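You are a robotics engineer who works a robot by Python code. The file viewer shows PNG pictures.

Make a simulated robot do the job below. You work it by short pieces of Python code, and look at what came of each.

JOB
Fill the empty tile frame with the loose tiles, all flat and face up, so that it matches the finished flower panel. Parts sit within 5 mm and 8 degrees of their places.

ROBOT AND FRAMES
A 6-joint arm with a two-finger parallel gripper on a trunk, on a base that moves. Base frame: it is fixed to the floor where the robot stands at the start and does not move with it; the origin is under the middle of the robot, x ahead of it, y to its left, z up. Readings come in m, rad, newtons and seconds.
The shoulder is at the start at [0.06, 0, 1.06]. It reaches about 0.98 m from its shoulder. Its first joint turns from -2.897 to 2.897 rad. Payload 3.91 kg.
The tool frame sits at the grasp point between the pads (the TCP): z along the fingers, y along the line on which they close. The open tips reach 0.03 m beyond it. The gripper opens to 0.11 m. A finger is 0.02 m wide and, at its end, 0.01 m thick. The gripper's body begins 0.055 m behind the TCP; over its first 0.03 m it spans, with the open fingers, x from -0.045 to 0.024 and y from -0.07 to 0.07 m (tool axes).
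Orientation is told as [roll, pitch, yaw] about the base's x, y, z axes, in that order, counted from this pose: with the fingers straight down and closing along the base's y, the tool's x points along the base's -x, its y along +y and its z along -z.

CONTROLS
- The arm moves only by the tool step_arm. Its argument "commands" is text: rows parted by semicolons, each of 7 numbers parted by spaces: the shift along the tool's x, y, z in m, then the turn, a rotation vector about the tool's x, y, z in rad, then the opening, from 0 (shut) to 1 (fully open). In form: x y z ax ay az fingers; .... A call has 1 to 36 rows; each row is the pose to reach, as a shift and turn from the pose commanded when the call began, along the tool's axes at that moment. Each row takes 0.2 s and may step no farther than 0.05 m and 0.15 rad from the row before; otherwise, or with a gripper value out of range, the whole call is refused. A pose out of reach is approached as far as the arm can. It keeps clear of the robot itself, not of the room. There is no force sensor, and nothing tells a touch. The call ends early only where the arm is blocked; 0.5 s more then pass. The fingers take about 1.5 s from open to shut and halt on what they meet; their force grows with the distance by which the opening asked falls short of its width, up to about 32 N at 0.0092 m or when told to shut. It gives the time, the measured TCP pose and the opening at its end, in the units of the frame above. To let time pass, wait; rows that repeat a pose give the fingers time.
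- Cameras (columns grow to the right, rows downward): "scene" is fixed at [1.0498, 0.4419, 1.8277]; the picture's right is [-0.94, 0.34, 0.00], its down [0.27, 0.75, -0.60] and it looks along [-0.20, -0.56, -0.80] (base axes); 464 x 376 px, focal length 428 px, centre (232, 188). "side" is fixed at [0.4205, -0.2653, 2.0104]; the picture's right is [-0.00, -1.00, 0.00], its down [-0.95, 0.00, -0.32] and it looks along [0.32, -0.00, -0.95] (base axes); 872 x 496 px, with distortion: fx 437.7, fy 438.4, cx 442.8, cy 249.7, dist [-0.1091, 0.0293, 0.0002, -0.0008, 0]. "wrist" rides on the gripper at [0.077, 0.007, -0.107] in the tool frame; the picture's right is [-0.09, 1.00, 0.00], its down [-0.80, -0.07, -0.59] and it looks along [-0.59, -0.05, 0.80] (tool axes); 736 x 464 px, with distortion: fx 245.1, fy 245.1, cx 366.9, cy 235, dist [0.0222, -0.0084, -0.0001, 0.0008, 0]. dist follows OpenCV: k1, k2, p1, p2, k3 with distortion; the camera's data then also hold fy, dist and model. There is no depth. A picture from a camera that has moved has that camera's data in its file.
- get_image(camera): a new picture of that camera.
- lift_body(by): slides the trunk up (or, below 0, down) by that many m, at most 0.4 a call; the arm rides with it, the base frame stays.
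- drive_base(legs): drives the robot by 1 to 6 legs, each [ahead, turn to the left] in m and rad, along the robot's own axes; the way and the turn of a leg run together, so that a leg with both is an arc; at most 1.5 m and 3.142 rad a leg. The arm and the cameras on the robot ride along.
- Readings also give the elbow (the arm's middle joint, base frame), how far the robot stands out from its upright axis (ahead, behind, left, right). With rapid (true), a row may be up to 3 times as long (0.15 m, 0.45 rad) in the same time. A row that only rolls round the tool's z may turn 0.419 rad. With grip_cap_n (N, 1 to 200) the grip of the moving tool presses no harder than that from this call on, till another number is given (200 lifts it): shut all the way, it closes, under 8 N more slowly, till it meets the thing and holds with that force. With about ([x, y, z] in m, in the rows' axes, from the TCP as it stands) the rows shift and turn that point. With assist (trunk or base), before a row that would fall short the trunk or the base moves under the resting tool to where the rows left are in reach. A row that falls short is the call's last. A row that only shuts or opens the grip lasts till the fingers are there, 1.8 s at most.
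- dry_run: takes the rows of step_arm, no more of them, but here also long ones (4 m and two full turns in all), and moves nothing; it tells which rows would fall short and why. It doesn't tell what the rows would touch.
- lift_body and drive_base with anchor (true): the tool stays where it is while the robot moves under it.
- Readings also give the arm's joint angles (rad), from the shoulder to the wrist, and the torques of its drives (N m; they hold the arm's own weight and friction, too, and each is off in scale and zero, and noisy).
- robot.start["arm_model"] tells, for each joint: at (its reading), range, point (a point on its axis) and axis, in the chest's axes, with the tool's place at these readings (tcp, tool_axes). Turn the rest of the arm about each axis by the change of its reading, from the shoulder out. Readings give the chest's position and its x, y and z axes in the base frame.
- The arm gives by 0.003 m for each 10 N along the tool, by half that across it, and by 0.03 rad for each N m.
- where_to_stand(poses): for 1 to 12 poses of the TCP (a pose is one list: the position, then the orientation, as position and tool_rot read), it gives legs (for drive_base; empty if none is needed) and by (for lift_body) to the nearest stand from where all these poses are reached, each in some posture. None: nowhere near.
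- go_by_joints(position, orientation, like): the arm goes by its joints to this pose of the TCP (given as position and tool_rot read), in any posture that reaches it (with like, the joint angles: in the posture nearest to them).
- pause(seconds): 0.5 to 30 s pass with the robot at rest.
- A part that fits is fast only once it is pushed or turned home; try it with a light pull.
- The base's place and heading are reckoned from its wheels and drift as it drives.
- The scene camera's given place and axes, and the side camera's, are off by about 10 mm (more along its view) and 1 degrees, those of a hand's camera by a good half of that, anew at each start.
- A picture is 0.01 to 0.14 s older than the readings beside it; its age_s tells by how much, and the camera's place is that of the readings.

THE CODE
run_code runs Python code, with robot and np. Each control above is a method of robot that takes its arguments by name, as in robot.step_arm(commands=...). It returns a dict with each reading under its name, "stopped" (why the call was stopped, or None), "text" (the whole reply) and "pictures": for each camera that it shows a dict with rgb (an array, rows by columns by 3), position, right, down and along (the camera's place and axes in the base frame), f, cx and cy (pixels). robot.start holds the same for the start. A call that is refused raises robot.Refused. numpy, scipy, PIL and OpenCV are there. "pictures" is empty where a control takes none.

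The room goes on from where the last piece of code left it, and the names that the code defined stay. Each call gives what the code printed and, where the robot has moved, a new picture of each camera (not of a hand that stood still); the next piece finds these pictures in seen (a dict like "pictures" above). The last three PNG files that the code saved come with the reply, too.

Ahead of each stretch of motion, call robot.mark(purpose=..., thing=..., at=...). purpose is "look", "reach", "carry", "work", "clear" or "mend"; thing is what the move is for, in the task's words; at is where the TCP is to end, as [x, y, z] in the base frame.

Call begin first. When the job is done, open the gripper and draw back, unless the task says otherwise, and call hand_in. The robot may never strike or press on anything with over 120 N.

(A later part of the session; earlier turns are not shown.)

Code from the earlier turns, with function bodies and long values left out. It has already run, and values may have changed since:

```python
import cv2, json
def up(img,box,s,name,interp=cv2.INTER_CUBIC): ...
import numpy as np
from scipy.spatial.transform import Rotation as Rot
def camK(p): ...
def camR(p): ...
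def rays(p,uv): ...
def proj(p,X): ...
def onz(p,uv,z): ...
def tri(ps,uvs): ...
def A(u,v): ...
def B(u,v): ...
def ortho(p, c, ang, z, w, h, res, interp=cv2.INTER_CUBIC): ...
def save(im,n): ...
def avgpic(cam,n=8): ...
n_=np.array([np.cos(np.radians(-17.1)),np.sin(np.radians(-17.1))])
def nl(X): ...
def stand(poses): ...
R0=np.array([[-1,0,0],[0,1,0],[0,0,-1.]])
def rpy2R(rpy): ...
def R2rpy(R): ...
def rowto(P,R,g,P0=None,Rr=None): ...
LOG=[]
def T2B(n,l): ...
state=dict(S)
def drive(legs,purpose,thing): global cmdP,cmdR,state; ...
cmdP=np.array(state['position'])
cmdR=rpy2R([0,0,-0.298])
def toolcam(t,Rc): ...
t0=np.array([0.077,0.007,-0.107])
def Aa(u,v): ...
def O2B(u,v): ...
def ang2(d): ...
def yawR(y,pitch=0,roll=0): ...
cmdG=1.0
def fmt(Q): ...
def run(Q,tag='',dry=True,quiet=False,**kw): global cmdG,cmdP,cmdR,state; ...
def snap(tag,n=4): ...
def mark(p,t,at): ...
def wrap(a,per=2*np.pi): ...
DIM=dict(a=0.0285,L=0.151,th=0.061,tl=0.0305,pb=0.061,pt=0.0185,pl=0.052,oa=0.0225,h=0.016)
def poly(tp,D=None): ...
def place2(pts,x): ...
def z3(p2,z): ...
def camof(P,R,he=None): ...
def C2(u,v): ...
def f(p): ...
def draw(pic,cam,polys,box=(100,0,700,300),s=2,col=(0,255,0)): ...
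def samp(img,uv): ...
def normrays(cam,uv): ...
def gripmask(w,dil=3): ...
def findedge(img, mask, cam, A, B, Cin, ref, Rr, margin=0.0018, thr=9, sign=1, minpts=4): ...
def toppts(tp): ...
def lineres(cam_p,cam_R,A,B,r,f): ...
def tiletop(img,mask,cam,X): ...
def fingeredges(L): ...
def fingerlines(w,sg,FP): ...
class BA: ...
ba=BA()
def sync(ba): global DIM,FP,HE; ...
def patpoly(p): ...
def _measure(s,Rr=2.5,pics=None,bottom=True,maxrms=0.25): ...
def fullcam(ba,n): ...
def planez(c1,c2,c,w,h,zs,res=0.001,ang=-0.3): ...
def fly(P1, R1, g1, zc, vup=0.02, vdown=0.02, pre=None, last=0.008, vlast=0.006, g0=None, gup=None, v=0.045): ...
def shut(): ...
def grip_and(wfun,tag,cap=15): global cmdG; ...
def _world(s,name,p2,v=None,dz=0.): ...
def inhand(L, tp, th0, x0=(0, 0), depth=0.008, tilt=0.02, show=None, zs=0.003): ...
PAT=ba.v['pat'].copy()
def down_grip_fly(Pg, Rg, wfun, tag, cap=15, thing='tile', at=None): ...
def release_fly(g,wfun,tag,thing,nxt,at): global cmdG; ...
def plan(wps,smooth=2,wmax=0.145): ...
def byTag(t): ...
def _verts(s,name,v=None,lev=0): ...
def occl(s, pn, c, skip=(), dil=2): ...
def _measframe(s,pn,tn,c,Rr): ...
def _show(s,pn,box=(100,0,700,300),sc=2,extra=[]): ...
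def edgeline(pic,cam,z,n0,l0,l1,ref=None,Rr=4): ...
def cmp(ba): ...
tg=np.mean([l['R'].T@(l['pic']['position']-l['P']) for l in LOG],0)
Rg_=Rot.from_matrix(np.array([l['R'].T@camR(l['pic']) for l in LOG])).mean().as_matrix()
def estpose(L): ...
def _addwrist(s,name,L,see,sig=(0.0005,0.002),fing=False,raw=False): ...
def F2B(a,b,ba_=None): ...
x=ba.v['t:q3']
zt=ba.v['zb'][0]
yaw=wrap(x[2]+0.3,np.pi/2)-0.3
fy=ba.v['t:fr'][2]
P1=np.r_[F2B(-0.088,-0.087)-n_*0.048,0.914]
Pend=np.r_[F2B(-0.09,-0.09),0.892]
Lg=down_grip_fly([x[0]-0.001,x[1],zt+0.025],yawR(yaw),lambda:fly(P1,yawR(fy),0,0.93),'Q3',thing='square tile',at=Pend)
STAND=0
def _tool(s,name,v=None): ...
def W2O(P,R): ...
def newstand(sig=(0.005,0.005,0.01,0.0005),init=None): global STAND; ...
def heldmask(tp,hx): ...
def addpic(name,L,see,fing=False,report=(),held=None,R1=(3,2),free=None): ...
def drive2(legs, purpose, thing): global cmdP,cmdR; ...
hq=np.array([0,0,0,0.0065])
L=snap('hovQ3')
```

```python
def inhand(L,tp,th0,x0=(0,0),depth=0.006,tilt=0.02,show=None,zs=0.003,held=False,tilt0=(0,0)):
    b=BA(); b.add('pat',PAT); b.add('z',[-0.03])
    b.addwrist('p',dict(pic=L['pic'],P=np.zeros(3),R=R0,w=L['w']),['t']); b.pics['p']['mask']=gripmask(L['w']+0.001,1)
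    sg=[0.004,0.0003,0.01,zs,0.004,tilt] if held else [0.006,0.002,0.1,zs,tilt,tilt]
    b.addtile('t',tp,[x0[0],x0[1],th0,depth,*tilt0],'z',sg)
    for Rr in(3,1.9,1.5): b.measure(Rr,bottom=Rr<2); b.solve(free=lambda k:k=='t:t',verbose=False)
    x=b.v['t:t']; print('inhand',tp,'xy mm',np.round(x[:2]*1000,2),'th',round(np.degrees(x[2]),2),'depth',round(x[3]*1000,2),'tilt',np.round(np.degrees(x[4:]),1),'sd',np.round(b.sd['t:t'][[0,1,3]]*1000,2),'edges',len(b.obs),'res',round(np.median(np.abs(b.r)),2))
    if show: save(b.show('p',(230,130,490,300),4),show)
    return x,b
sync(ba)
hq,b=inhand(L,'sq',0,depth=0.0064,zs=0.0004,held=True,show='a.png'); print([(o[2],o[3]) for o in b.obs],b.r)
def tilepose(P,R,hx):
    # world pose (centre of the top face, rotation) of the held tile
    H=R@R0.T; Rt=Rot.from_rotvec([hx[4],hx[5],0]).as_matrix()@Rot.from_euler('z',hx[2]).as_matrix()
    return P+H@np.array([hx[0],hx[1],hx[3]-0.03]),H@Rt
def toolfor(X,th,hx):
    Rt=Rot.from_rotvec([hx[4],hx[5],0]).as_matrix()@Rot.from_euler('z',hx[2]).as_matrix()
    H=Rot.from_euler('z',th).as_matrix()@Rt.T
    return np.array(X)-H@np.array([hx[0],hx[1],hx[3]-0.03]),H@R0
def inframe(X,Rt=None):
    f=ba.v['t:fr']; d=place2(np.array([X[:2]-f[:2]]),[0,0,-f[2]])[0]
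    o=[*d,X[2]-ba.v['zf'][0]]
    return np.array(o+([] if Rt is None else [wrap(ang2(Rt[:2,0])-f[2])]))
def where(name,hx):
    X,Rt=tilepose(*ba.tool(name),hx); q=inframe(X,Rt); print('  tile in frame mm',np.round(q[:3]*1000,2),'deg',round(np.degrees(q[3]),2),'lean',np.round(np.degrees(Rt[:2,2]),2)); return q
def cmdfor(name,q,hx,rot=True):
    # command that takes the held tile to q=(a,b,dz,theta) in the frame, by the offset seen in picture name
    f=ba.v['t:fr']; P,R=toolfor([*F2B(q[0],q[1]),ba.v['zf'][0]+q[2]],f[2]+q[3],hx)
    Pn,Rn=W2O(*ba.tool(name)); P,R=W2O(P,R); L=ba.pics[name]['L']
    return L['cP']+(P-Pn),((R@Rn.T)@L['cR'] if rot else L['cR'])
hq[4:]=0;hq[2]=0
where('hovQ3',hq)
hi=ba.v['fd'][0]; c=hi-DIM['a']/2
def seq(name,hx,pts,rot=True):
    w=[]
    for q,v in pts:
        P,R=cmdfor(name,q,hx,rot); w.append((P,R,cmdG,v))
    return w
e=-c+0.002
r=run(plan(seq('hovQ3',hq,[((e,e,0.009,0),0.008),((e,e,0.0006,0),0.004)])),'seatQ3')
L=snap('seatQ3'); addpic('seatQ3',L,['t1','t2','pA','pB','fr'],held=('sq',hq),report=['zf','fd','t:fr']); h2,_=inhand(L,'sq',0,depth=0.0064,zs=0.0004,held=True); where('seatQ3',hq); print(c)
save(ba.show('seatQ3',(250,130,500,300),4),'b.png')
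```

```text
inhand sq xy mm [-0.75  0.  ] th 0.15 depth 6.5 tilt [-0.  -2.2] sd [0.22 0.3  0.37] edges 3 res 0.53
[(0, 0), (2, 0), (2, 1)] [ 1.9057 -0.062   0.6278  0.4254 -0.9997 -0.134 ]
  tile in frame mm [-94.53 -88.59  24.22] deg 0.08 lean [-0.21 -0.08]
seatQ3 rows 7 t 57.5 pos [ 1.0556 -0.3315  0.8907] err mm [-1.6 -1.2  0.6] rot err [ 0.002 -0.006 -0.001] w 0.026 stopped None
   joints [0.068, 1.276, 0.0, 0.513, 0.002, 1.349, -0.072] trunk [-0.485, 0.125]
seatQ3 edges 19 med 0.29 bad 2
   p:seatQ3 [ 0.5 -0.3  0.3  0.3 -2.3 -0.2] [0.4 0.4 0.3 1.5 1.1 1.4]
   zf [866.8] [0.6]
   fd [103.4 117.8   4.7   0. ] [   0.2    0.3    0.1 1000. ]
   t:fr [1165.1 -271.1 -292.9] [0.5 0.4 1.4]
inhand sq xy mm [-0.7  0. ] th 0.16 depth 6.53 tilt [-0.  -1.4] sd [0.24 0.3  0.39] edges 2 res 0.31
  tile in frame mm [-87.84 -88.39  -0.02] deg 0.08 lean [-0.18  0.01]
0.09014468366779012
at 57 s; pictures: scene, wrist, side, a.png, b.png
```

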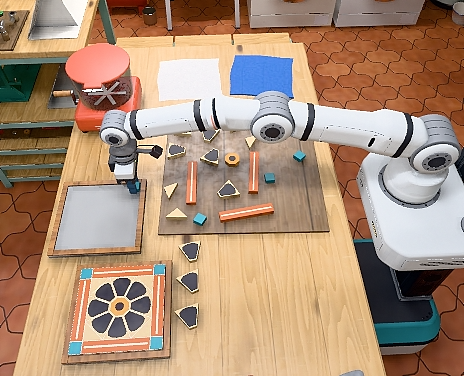

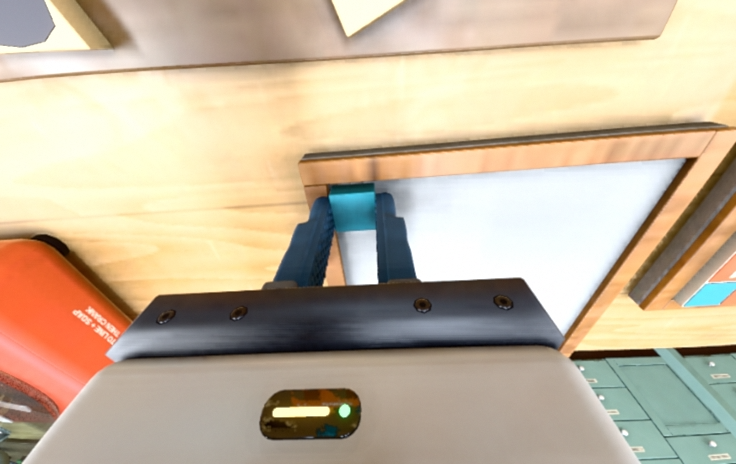

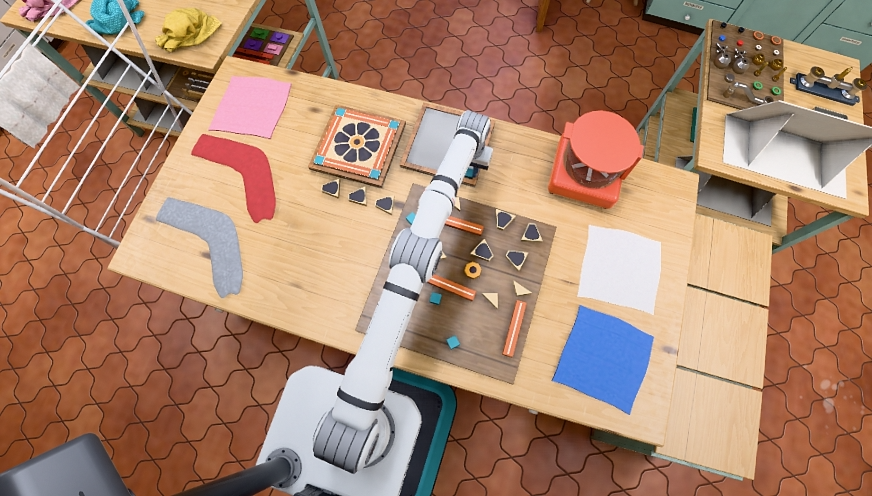

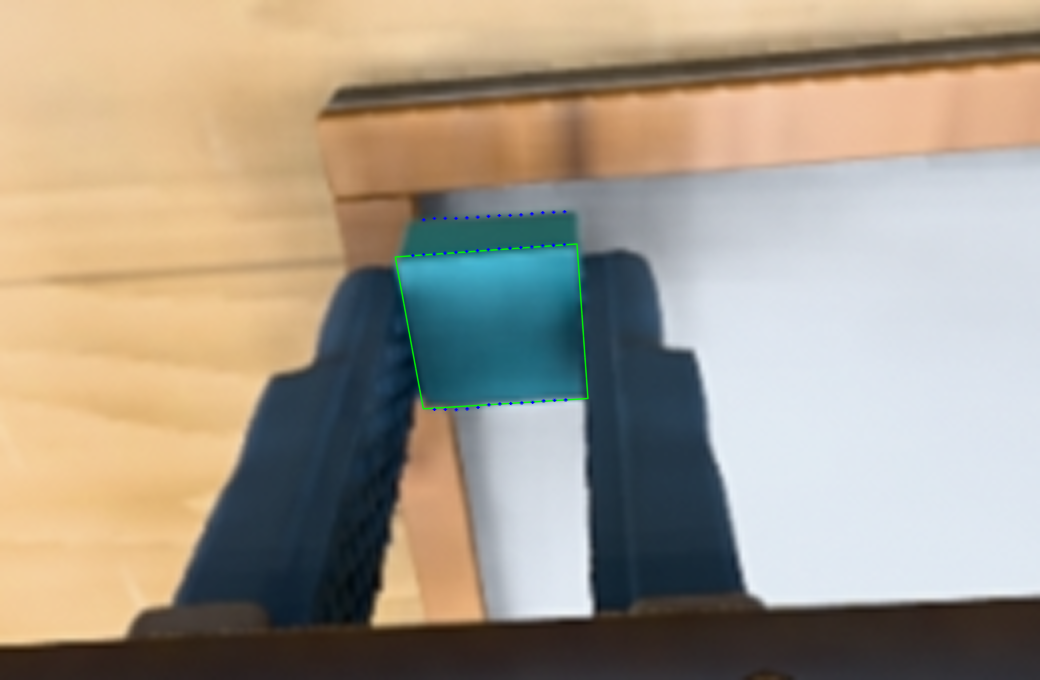

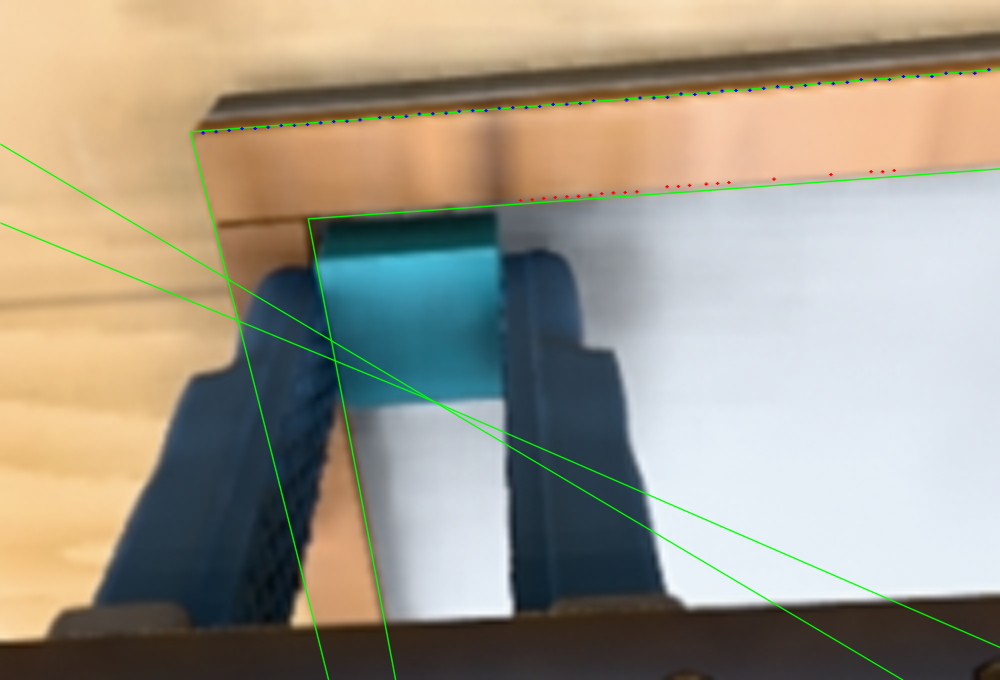

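```python
def draw(pic,cam,polys,box=(100,0,700,300),s=2,col=(0,255,0)):
    x0,y0,x1,y1=box
    im=cv2.resize(pic['rgb'][y0:y1,x0:x1],None,fx=s,fy=s,interpolation=cv2.INTER_CUBIC)
    for X in polys:
        X=np.vstack([X,X[:1]])
        for i in range(len(X)-1):
            D=np.linspace(X[i],X[i+1],16); d=D-cam['position']; ok=(d@cam['along'])/np.linalg.norm(d,axis=1)>0.47
            if ok.sum()<2: continue
            uv=(proj(cam,D[ok])-[x0,y0]+.5)*s-.5
            cv2.polylines(im,[np.round(uv*16).astype(np.int32)],False,col,1,cv2.LINE_AA,4)
    return im
def laid(name,tp,pic,hx,sg=(0.0015,0.0015,0.03)):
    X,Rt=tilepose(*ba.tool(pic),hx); ba.addtile(name,tp,[X[0],X[1],ang2(Rt[:2,0])],'zf',sg); LAID.append(name)
def laidrep(names=None):
    for n in names or LAID:
        x=ba.v['t:'+n]; q=inframe(np.r_[x[:2],0]); print('  ',n,np.round(q[:2]*1000,2),round(np.degrees(wrap(x[2]-ba.v['t:fr'][2])),2))
LAID=[]
e=-c-0.0003
Q=plan(seq('seatQ3',hq,[((e,e,0.0002,0),0.002)],rot=False),smooth=1)
run(Q,'homeQ3',quiet=True)
L=snap('homeQ3'); addpic('homeQ3',L,['t1','t2','pA','pB','fr'],held=('sq',hq),report=['zf','fd','t:fr']); where('homeQ3',hq)
laid('Q3','sq','homeQ3',hq)
def graspat(x,zt,yaw,depth,pitch=0.):
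    R=yawR(yaw,pitch); tip=np.array([x[0],x[1],zt-depth]); return W2O(tip-R[:,2]*0.03,R)
x=ba.v['t:q2']; zt=ba.v['zb'][0]; yaw=wrap(x[2]+0.3,np.pi/2)-0.3
Pg,Rg=graspat(x,zt,yaw,0.005,-0.14)
Lo=release_fly(0.30,lambda:fly(Pg+[0,0,0.035],Rg,0.38,0.93,g0=0.38),'hoverQ2','square tile','square tile',Pg)
addpic('openQ3',Lo,['t1','t2','pA','pB','fr','Q3'],report=['zf','fd','t:fr']); laidrep()
save(ba.show('openQ3',(250,130,500,300),4),'b.png')
L=snap('hoverQ2'); addpic('hoverQ2',L,['q4','q2','s2','s3','s4'],fing=True,report=['o1','he','zb','t:q2'])
save(ba.show('hoverQ2'),'a.png')
```

```text
homeQ3 rows 3 t 58.2 pos [ 1.0544 -0.3318  0.8914] err mm [ 0.2 -0.3  1.1] rot err [ 0.001 -0.007 -0.001] w 0.026 stopped None
homeQ3 edges 20 med 0.25 bad 1
   p:homeQ3 [-0.7 -0.1 -0.2 -0.2 -1.8 -0.7] [0.3 0.3 0.3 1.1 1.  1.2]
   zf [866.8] [0.5]
   fd [103.4 117.8   4.7   0. ] [   0.2    0.2    0.  1000. ]
   t:fr [1165.1 -271.1 -293. ] [0.5 0.4 1.4]
  tile in frame mm [-90.52 -90.48   0.04] deg 0.12 lean [-0.27  0.  ]
open rows 1 t 59.0 pos [ 1.0533 -0.3321  0.8919] err mm [-0.9 -0.6  1.6] rot err [ 0.002 -0.006 -0.001] w 0.0329 stopped None
hoverQ2 rows 12 t 61.8 pos [ 0.678  -0.2329  0.9216] err mm [0.1 1.  1. ] rot err [-0.002 -0.003 -0.006] w 0.0419 stopped None
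   joints [0.199, 0.269, 0.0, 2.388, 0.101, 0.347, -0.337] trunk [-0.485, 0.125]
openQ3 edges 24 med 0.26 bad 2
   p:openQ3 [-0.3 -0.1 -0.3  0.1 -1.2 -0.5] [0.3 0.3 0.2 1.  0.9 1. ]
   zf [866.8] [0.5]
   fd [103.4 117.7   4.7   0. ] [   0.2    0.2    0.  1000. ]
   t:fr [1165.  -271.  -293.1] [0.5 0.4 1.4]
   Q3 [-90.41 -90.48] 0.98
hoverQ2 edges 18 med 0.4 bad 0
   p:hoverQ2 [-0.   0.8  0.5 -1.2  0.6  0.9] [0.3 0.4 0.2 0.8 1.3 1.1]
   o1 [-0.8  0.8 -0.3 -0.3] [0.3 0.4 1.1 0.3]
   he [-0.2  8.3  1.9  7.9  5.3 -8.2] [0.3 0.1 0.4 0.5 0.6 0.7]
   zb [860.7] [0.5]
   t:q2 [ 681.1 -235.2 -243.3] [0.3 0.2 5. ]
at 62 s; pictures: scene, wrist, side, b.png, a.png
```

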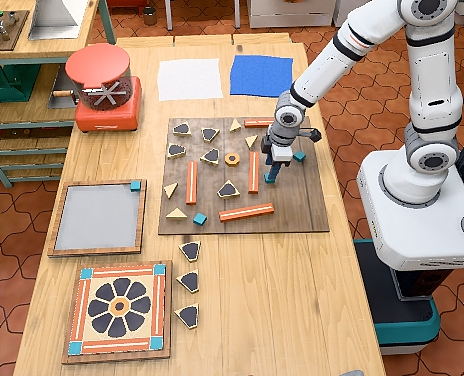

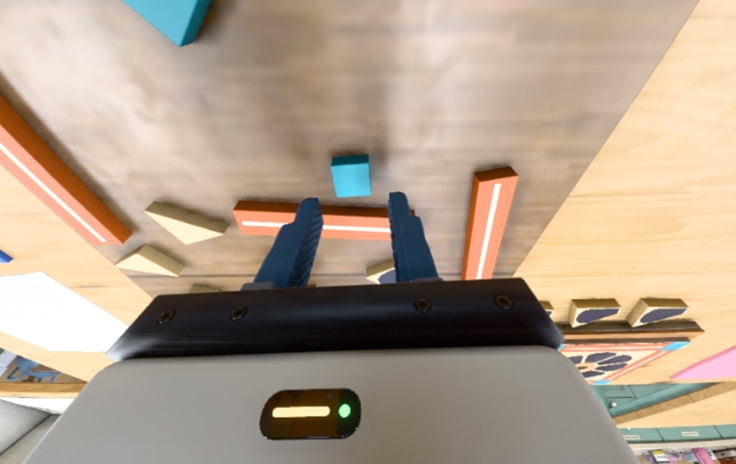

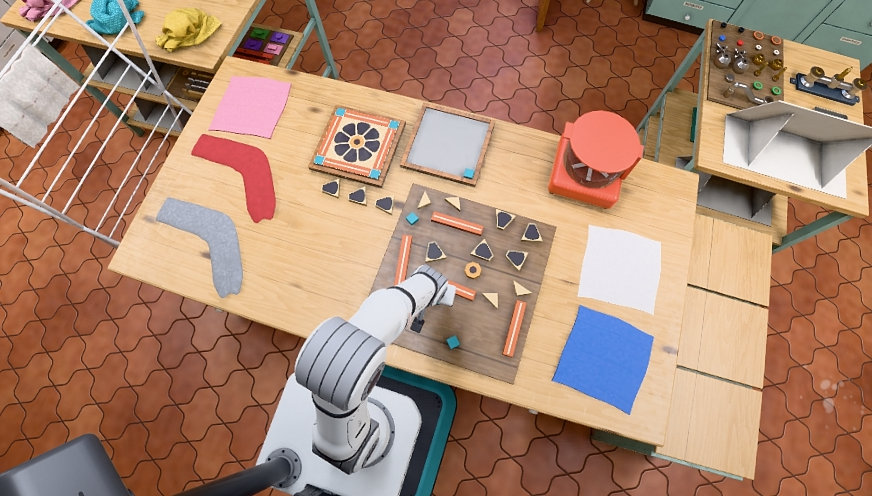

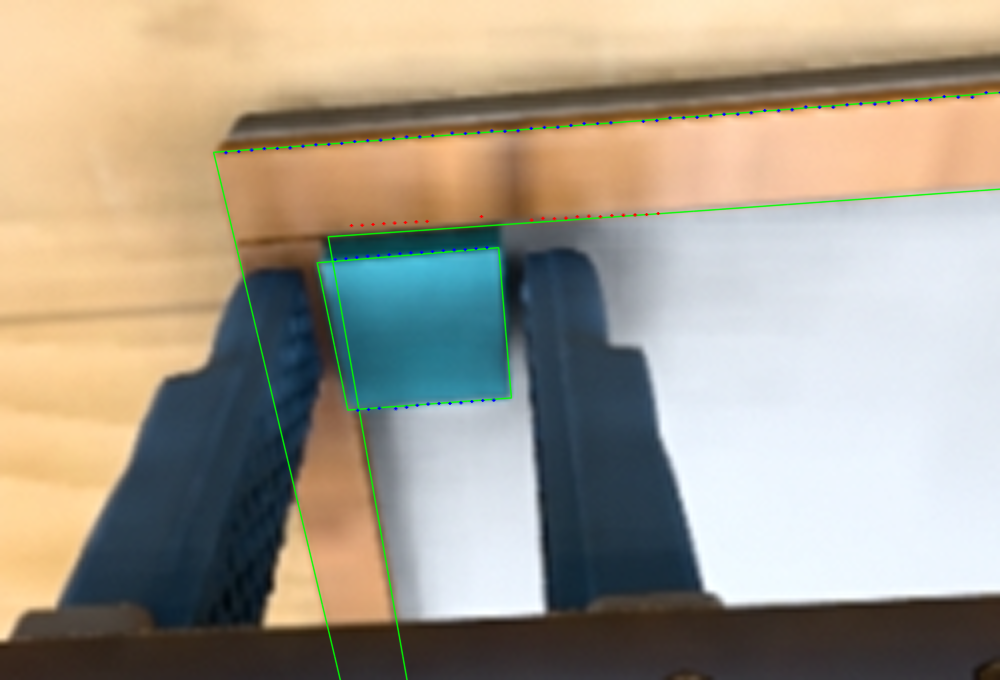

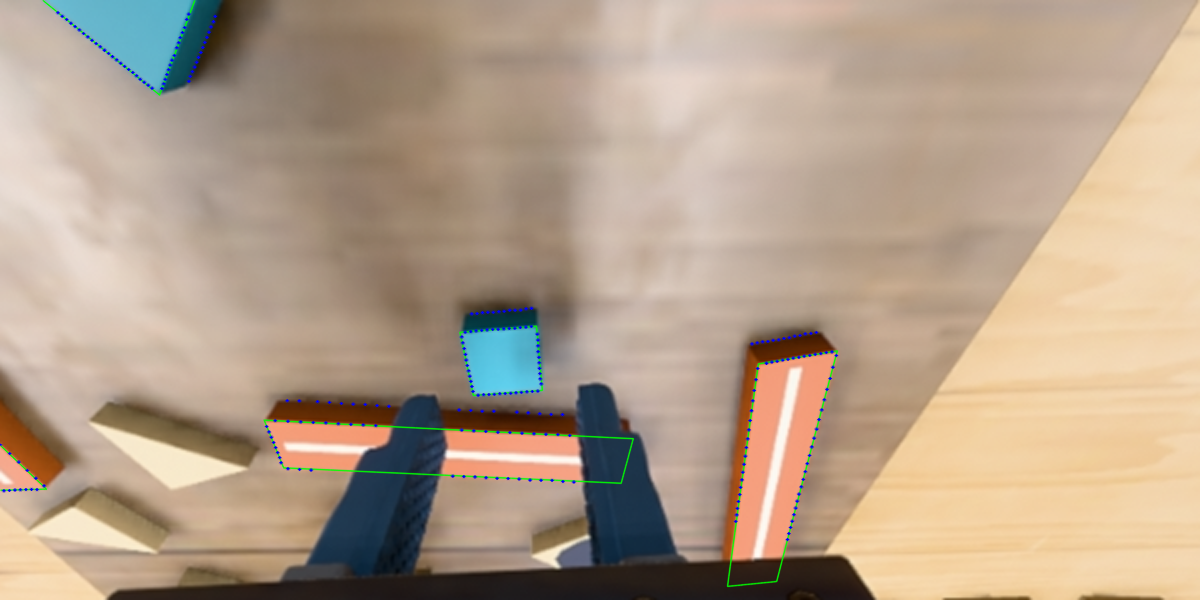

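```python
sync(ba)
def bias(name):
    Pn,Rn=W2O(*ba.tool(name)); L=ba.pics[name]['L']; return Pn-L['cP'],Rn@L['cR'].T
def relhand(name,tn):
    # tile tn in the hand frame of picture name
    P,R=ba.tool(name); H=R@R0.T; x=ba.v['t:'+tn]; d=H.T@(np.r_[x[:2],ba.v[ba.inst[tn]['zk']][0]]-P)
    Rt=H.T@Rot.from_euler('z',x[2]).as_matrix(); th=ang2(Rt[:2,0]); tl=Rot.from_matrix(Rt@Rot.from_euler('z',-th).as_matrix()).as_rotvec()
    return np.array([d[0],d[1],th,d[2]+0.03,tl[0],tl[1]])
def down(name,Pg,Rg,tag):
    b,_=bias(name); Pg=Pg-0.5*b; w=[]
    if cmdP[2]-Pg[2]>0.04: w.append((Pg+[0,0,0.028],Rg,cmdG,0.016))
    w.append((Pg,Rg,cmdG,0.013)); run(plan(w),tag,quiet=True); return snap(tag,3)
def nominal(q,hx):
    f=ba.v['t:fr']; return W2O(*toolfor([*F2B(q[0],q[1]),ba.v['zf'][0]+q[2]],f[2]+q[3],hx))
x=ba.v['t:q2']; zt=ba.v['zb'][0]; yaw=wrap(x[2]+0.3,np.pi/2)-0.3
Pg,Rg=graspat(x,zt,yaw,0.005,-0.14)
Lg=down('hoverQ2',Pg,Rg,'downQ2'); addpic('downQ2',Lg,['q4','q2','s2','s3','s4'],fing=True)
h0=relhand('downQ2','q2'); print(h0); hq=h0.copy(); hq[1]=0; hq[2]=0; hq[4]=0
c=ba.v['fd'][0]-DIM['a']/2
P1,R1=nominal((-c+0.002,c-0.002,0.016,0),hq)
mark('carry','square tile',nominal((-c,c,0,0),hq)[0])
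grip_and(lambda:fly(P1,R1,0,0.925),'carryQ2')
L=snap('hovQ2'); h2,_=inhand(L,'sq',0,x0=hq[:2],depth=hq[3],zs=0.0003,held=True,tilt=0.01,tilt0=hq[4:])
addpic('hovQ2',L,['t1','t2','pA','fr','Q3','wF','wG'],held=('sq',hq),report=['zf','fd','t:fr']); where('hovQ2',hq); laidrep()
save(ba.show('hovQ2',(0,0,736,320),2),'a.png')
```

```text
downQ2 rows 5 t 63.2 pos [ 0.6759 -0.2364  0.885 ] err mm [-1.3 -0.2 -0. ] rot err [0.    0.001 0.001] w 0.0419 stopped None
downQ2 edges 18 med 0.62 bad 1
   p:downQ2 [ 0.4 -0.  -0.2 -1.   0.8  0.9] [0.3 0.3 0.2 0.7 1.2 1. ]
[ 0.0013  0.0015 -0.0017  0.0047  0.0007  0.1394]
carryQ2 rows 14 t 67.6 pos [ 1.106  -0.1618  0.9121] err mm [ 3.8 -1.3  4.2] rot err [ 0.001 -0.004  0.002] w 0.026 stopped None
   joints [-0.168, 1.122, 0.0, 0.777, -0.023, 1.1, 0.169] trunk [-0.485, 0.125]
inhand sq xy mm [ 0.53 -0.  ] th 0.07 depth 4.89 tilt [-0.   7.1] sd [0.2  0.3  0.29] edges 2 res 1.94
hovQ2 edges 17 med 0.28 bad 0
   p:hovQ2 [-0.5 -0.1 -0.2 -0.4 -0.1 -1.2] [0.3 0.4 0.4 1.4 1.6 1.1]
   zf [866.8] [0.5]
   fd [103.3 117.7   4.7   0. ] [   0.2    0.2    0.  1000. ]
   t:fr [1165.1 -270.9 -293.6] [0.5 0.4 1.1]
  tile in frame mm [-84.99  88.1   19.6 ] deg 0.07 lean [-0.27 -0.05]
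   Q3 [-90.48 -89.3 ] 0.14
at 68 s; pictures: scene, wrist, side, a.png
```

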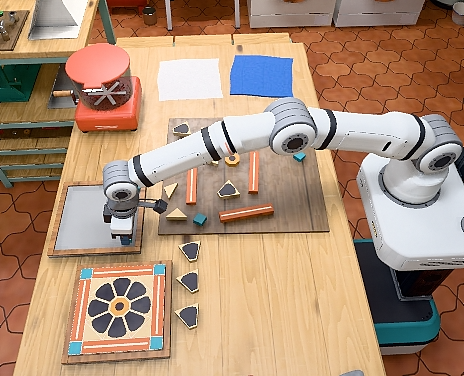

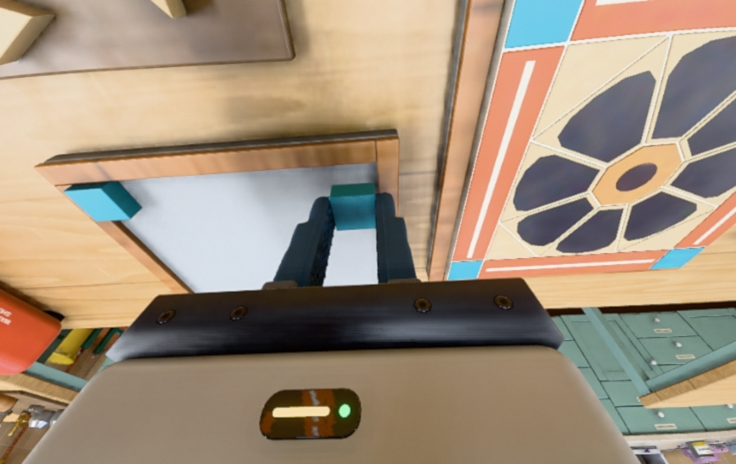

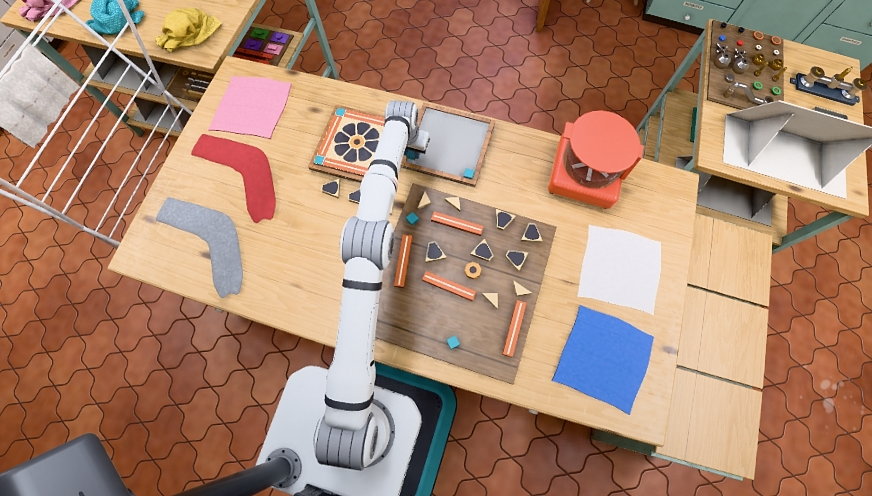

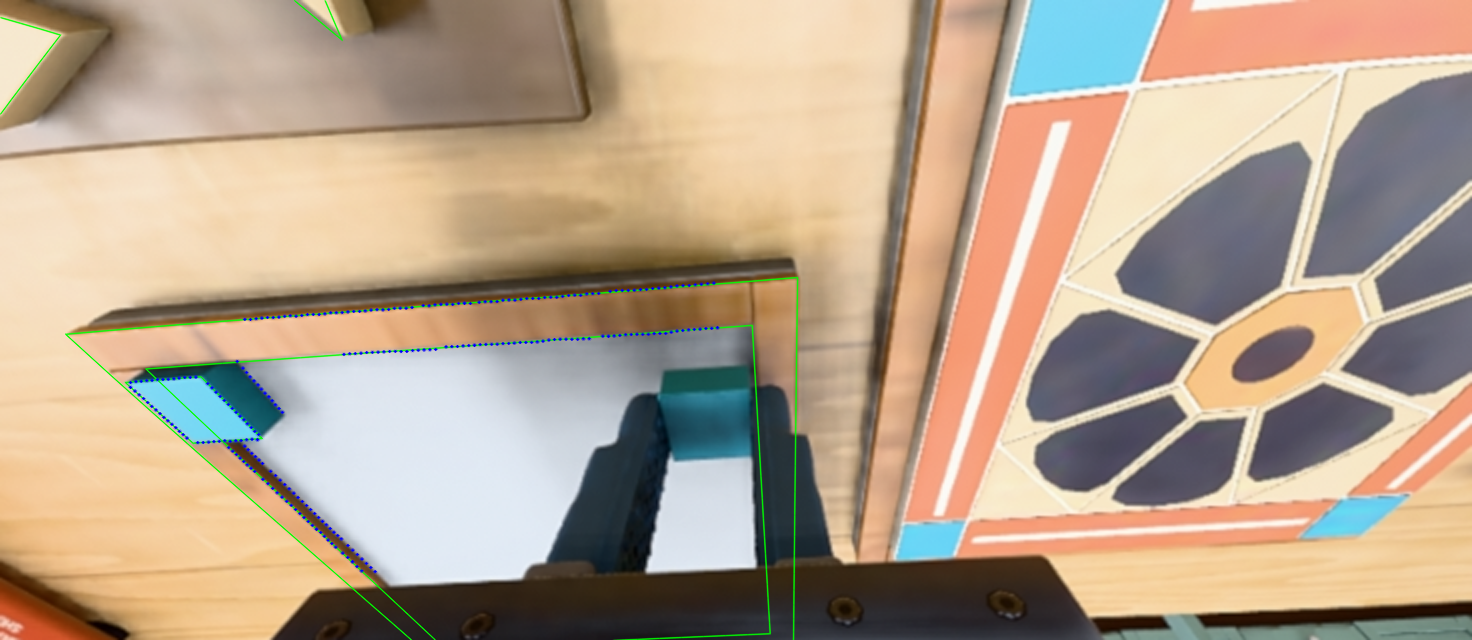

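```python
SB=np.array([-0.0007,-0.0005,0.0005])   # steady offset of the hand from its command at this stand
def seqn(hx,pts,b=None,Rb=None):
    w=[]
    for q,v in pts:
        P,R=nominal(q,hx); w.append((P-(SB if b is None else b),R if Rb is None else Rb.T@R,cmdG,v))
    return w
hq[0]=0.001
e=c-0.002
r=run(plan(seqn(hq,[((-e,e,0.009,0),0.006),((-e,e,0.0008,0),0.004)])),'seatQ2')
L=snap('seatQ2'); addpic('seatQ2',L,['t1','t2','fr','Q3'],held=('sq',hq),report=['zf','fd','t:fr']); h2,_=inhand(L,'sq',0,x0=hq[:2],depth=hq[3],zs=0.0003,held=True,tilt=0.01,tilt0=hq[4:]); where('seatQ2',hq); print(c,bias('seatQ2')[0])
save(ba.show('seatQ2',(250,130,500,300),4),'b.png')
```

```text
seatQ2 rows 6 t 69.0 pos [ 1.103  -0.1603  0.8942] err mm [-0.3 -0.3  1.9] rot err [ 0.001 -0.004  0.002] w 0.026 stopped None
   joints [-0.169, 1.133, 0.0, 0.805, -0.023, 1.061, 0.173] trunk [-0.485, 0.125]
seatQ2 edges 17 med 0.36 bad 2
   p:seatQ2 [ 0.3 -0.1  0.2  0.4 -0.7 -1.6] [0.3 0.4 0.3 1.3 1.6 1.1]
   zf [866.7] [0.5]
   fd [103.3 117.7   4.7   0. ] [   0.2    0.2    0.  1000. ]
   t:fr [1165.1 -270.9 -293.3] [0.5 0.4 1.1]
inhand sq xy mm [ 0.7 -0. ] th 0.11 depth 4.88 tilt [-0.   7.1] sd [0.2  0.3  0.29] edges 2 res 1.24
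  tile in frame mm [-87.53  89.08   2.28] deg 0.05 lean [-0.26 -0.1 ]
0.09011180003538885 [-0.0001  0.0002  0.0019]
at 69 s; pictures: scene, wrist, side, b.png
```

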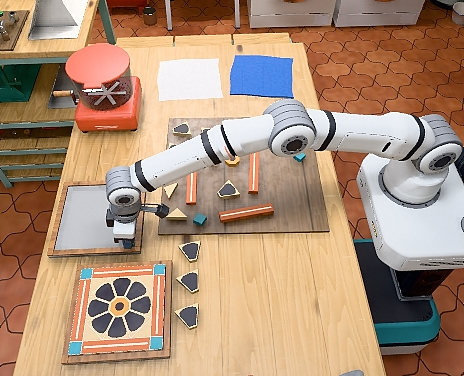

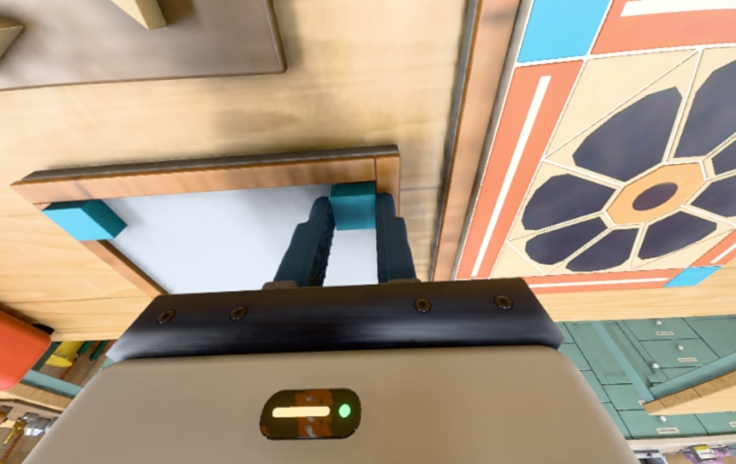

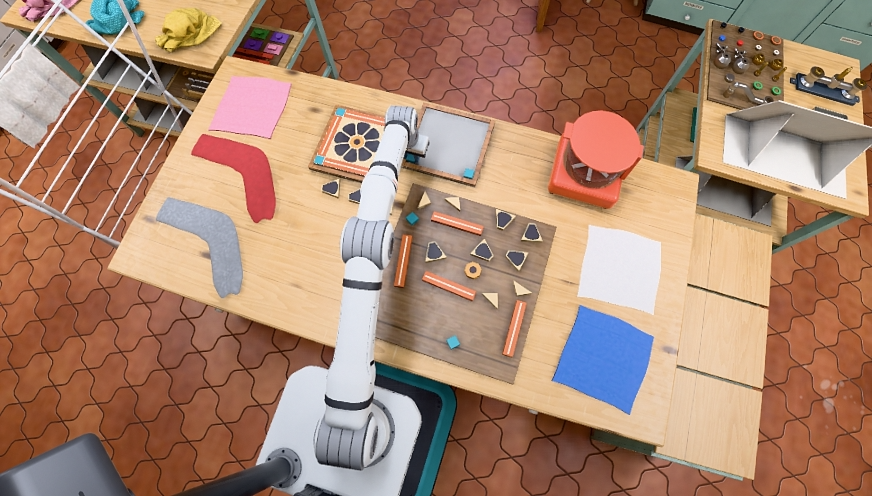

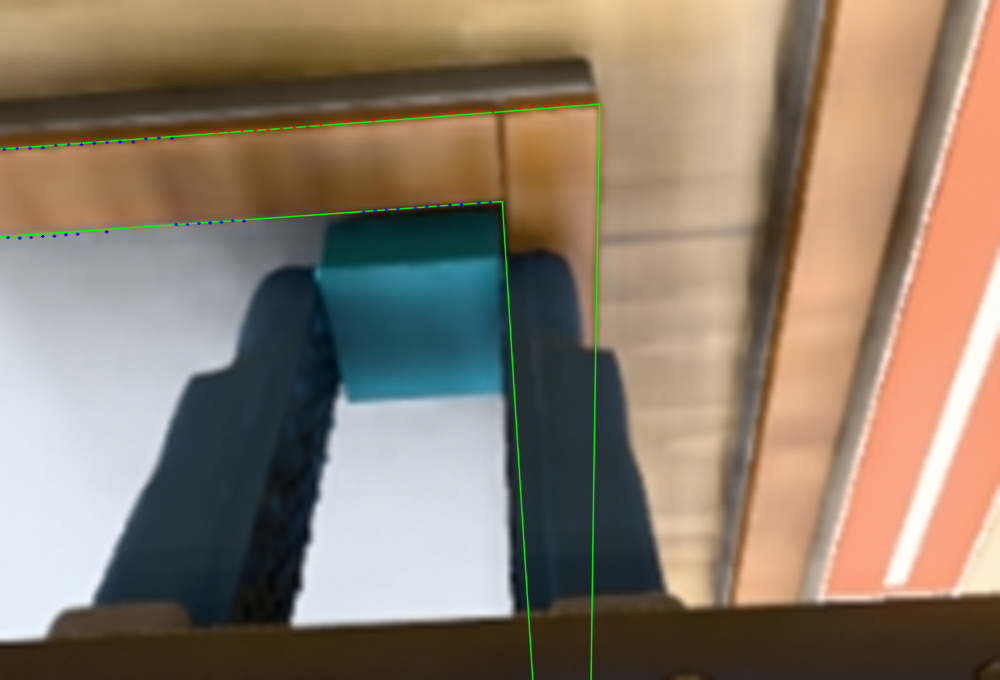

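```python
e=c+0.0002
run(plan(seq('seatQ2',hq,[((-e,e,0.0006,0),0.002)],rot=False),smooth=1),'homeQ2',quiet=True)
L=snap('homeQ2'); addpic('homeQ2',L,['t1','t2','fr','Q3'],held=('sq',hq)); where('homeQ2',hq)
laid('Q2','sq','homeQ2',hq)
x=ba.v['t:s4']; zt=ba.v['zb'][0]; yaw=wrap(x[2]-np.pi/2+0.3,np.pi)-0.3
Pg,Rg=graspat(x,zt,yaw,0.006)
Lo=release_fly(0.30,lambda:fly(Pg+[0,0,0.035],Rg,0.38,0.95,g0=0.38),'hoverS4','square tile','strip tile',Pg)
addpic('openQ2',Lo,['t1','t2','fr','Q3','Q2'],report=['zf','fd','t:fr']); laidrep()
save(ba.show('openQ2',(250,130,500,300),4),'b.png')
L=snap('hoverS4'); addpic('hoverS4',L,['q4','s3','s4','t4'],fing=True,report=['o1','he','zb','t:s4']); print(bias('hoverS4')[0])
save(ba.show('hoverS4'),'a.png')
```

```text
homeQ2 rows 3 t 69.6 pos [ 1.1009 -0.159   0.8935] err mm [-0.2 -1.   2.8] rot err [ 0.    -0.006  0.003] w 0.026 stopped None
homeQ2 edges 17 med 0.43 bad 2
   p:homeQ2 [-0.1  0.4 -0.5  1.6 -0.3 -1.9] [0.2 0.4 0.3 1.3 1.6 1.1]
  tile in frame mm [-89.77  89.47   0.38] deg 0.05 lean [-0.34 -0.12]
open rows 1 t 70.4 pos [ 1.1011 -0.1597  0.8917] err mm [-0.  -1.7  1. ] rot err [ 0.001 -0.007 -0.005] w 0.0331 stopped None
hoverS4 rows 19 t 74.6 pos [ 0.5996 -0.4449  0.9183] err mm [-2.   1.1 -1.7] rot err [ 0.004 -0.01  -0.001] w 0.0418 stopped None
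   joints [0.691, 0.469, 0.0, 2.037, 0.012, 0.634, -0.7] trunk [-0.485, 0.125]
openQ2 edges 20 med 0.4 bad 2
   p:openQ2 [-0.5  0.3 -0.2 -0.1  0.8 -1.7] [0.2 0.4 0.3 1.3 1.6 1.1]
   zf [866.8] [0.5]
   fd [103.3 117.7   4.8   0. ] [   0.2    0.2    0.  1000. ]
   t:fr [1165.  -271.  -292.9] [0.4 0.4 1.1]
   Q3 [-90.54 -89.27] 0.08
   Q2 [-90.31  88.97] 0.08
hoverS4 edges 17 med 0.43 bad 0
   p:hoverS4 [ 0.  -0.2  0.3 -0.9  2.4  1. ] [0.3 0.3 0.2 0.9 1.  0.9]
   o1 [-0.6  0.8  0.1 -0.4] [0.3 0.3 0.8 0.2]
   he [-0.2  8.4  1.9  8.1  5.4 -7.7] [0.2 0.1 0.4 0.5 0.6 0.7]
   zb [860.7] [0.4]
   t:s4 [ 600.8 -445.  1274.4] [0.3 0.2 1.2]
[-0.0011 -0.0002 -0.0009]
at 75 s; pictures: scene, wrist, side, b.png, a.png
```

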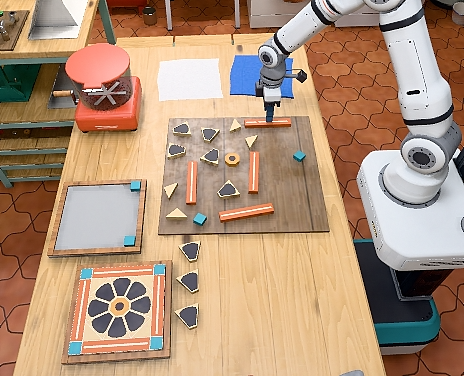

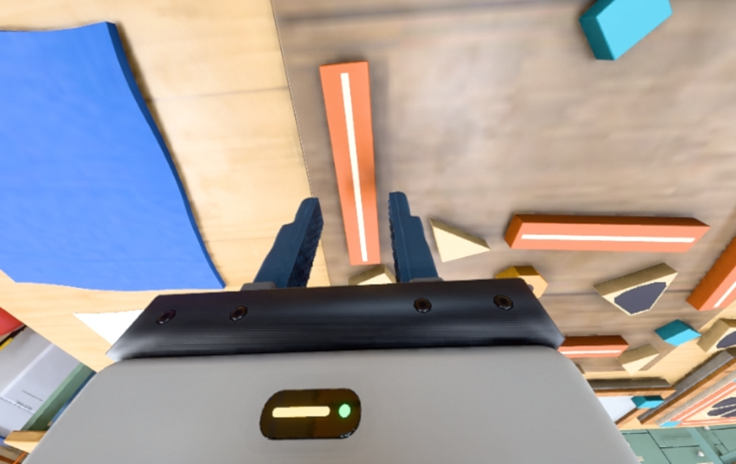

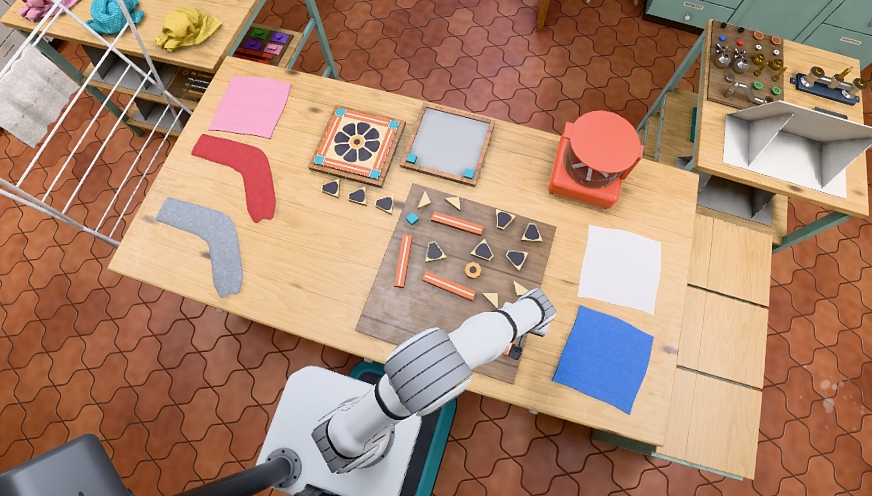

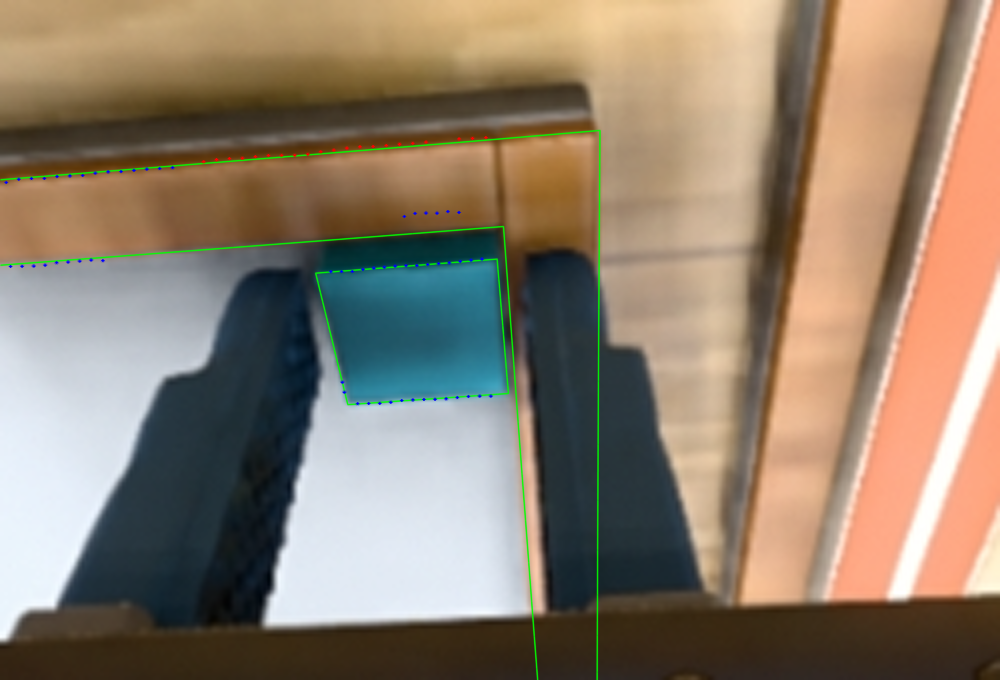

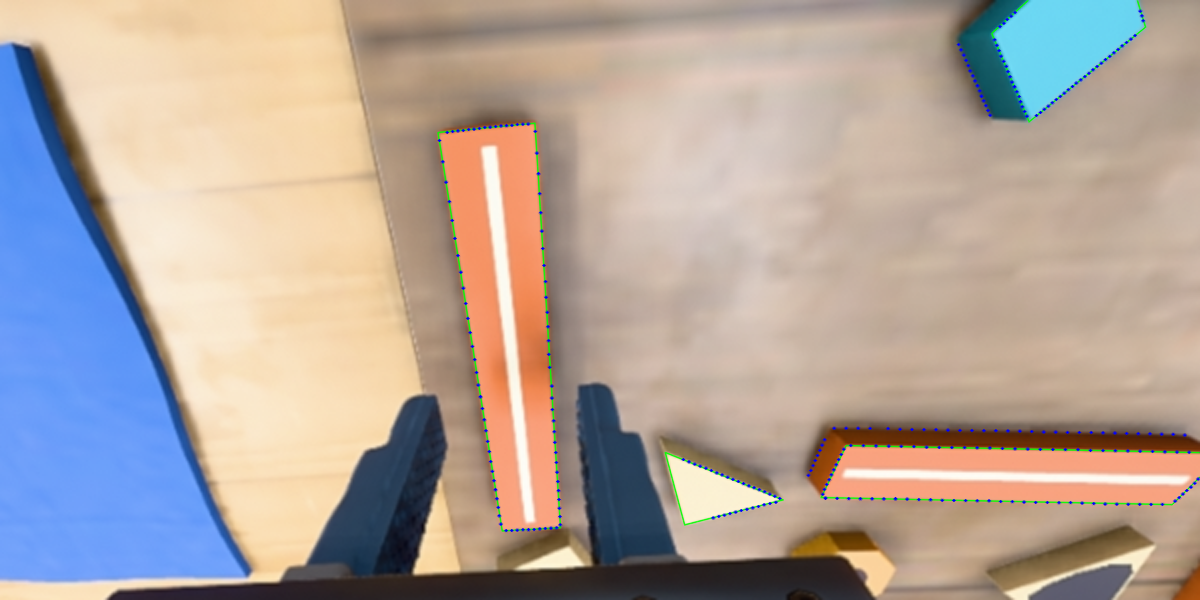

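```python
sync(ba)
def carry(hx,q,tag,thing,qend,zc=0.045,cap=15,vl=0.007):
    P1,R1=nominal(q,hx); P1=P1-SB
    mark('carry',thing,nominal(qend,hx)[0])
    zc=P1[2]-q[2]+zc
    def wf():
        P0=cmdP.copy(); d=np.linalg.norm(P1[:2]-P0[:2]); u=(P1[:2]-P0[:2])/d; k=min(0.03,d/4); rv=Rot.from_matrix(R1@cmdR.T).as_rotvec()
        Ri=lambda f:Rot.from_rotvec(rv*f).as_matrix()@cmdR
        return [([P0[0],P0[1],P0[2]+0.022],cmdR,0,0.018),([*(P0[:2]+u*k),zc],Ri(0.5*k/d),0,0.035),([*(P1[:2]-u*k),zc],Ri(1-0.5*k/d),0,0.042),(P1+[0,0,0.012],R1,0,0.02),(P1,R1,0,vl)]
    grip_and(wf,tag,cap)
    return snap(tag)
x=ba.v['t:s4']; zt=ba.v['zb'][0]; yaw=wrap(x[2]-np.pi/2+0.3,np.pi)-0.3
Pg,Rg=graspat(x,zt,yaw,0.006)
Lg=down('hoverS4',Pg,Rg,'downS4'); addpic('downS4',Lg,['q4','s3','s4','t4'],fing=True)
h0=relhand('downS4','s4'); print(h0); hs=h0.copy(); hs[1]=0; hs[2]=np.pi/2; hs[4]=0
c=ba.v['fd'][0]-DIM['a']/2
L=carry(hs,(-c+0.002,0,0.019,np.pi),'hovS4','strip tile',(-c,0,0,np.pi))
h2,_=inhand(L,'str',np.pi/2,x0=hs[:2],depth=hs[3],zs=0.0005,held=True,tilt=0.02,tilt0=hs[4:],show='b.png')
addpic('hovS4',L,['t1','t2','pA','fr','Q3','Q2'],held=('str',hs),report=['zf','fd','t:fr']); where('hovS4',h2); laidrep(); print(bias('hovS4')[0])
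save(ba.show('hovS4',(100,0,636,300),2),'a.png')
```

```text
downS4 rows 5 t 76.0 pos [ 0.6013 -0.445   0.886 ] err mm [-0.7  0.7  0.4] rot err [ 0.004 -0.01   0.001] w 0.0418 stopped None
downS4 edges 10 med 0.43 bad 0
   p:downS4 [ 0.1 -0.3  0.2 -0.9  1.6  1.5] [0.2 0.3 0.3 1.5 1.  0.9]
[-0.0005 -0.0006  1.5691  0.0055 -0.0038  0.005 ]
hovS4 rows 20 t 81.5 pos [ 1.0824 -0.2453  0.9113] err mm [0.4 0.1 0.9] rot err [-0.001 -0.001  0.001] w 0.0266 stopped None
   joints [-0.049, 1.243, 0.0, 0.525, 0.003, 1.372, -1.527] trunk [-0.485, 0.125]
inhand str xy mm [-1.16  0.  ] th 89.84 depth 5.53 tilt [0.  0.3] sd [0.06 0.3  0.5 ] edges 1 res 0.16
hovS4 edges 18 med 0.54 bad 2
   p:hovS4 [-0.1 -0.5 -0.1 -0.3 -2.1  1.4] [0.2 0.3 0.2 1.  1.1 1.1]
   zf [867.2] [0.4]
   fd [103.4 117.7   4.7   0. ] [   0.2    0.2    0.  1000. ]
   t:fr [1164.9 -270.8 -292.5] [0.4 0.4 1. ]
  tile in frame mm [-87.44  -0.02  18.89] deg 179.97 lean [-0.17  0.12]
   Q3 [-90.54 -89.38] 0.04
   Q2 [-90.33  88.92] 0.1
[-0.      0.0001  0.0006]
at 82 s; pictures: scene, wrist, side, b.png, a.png
```

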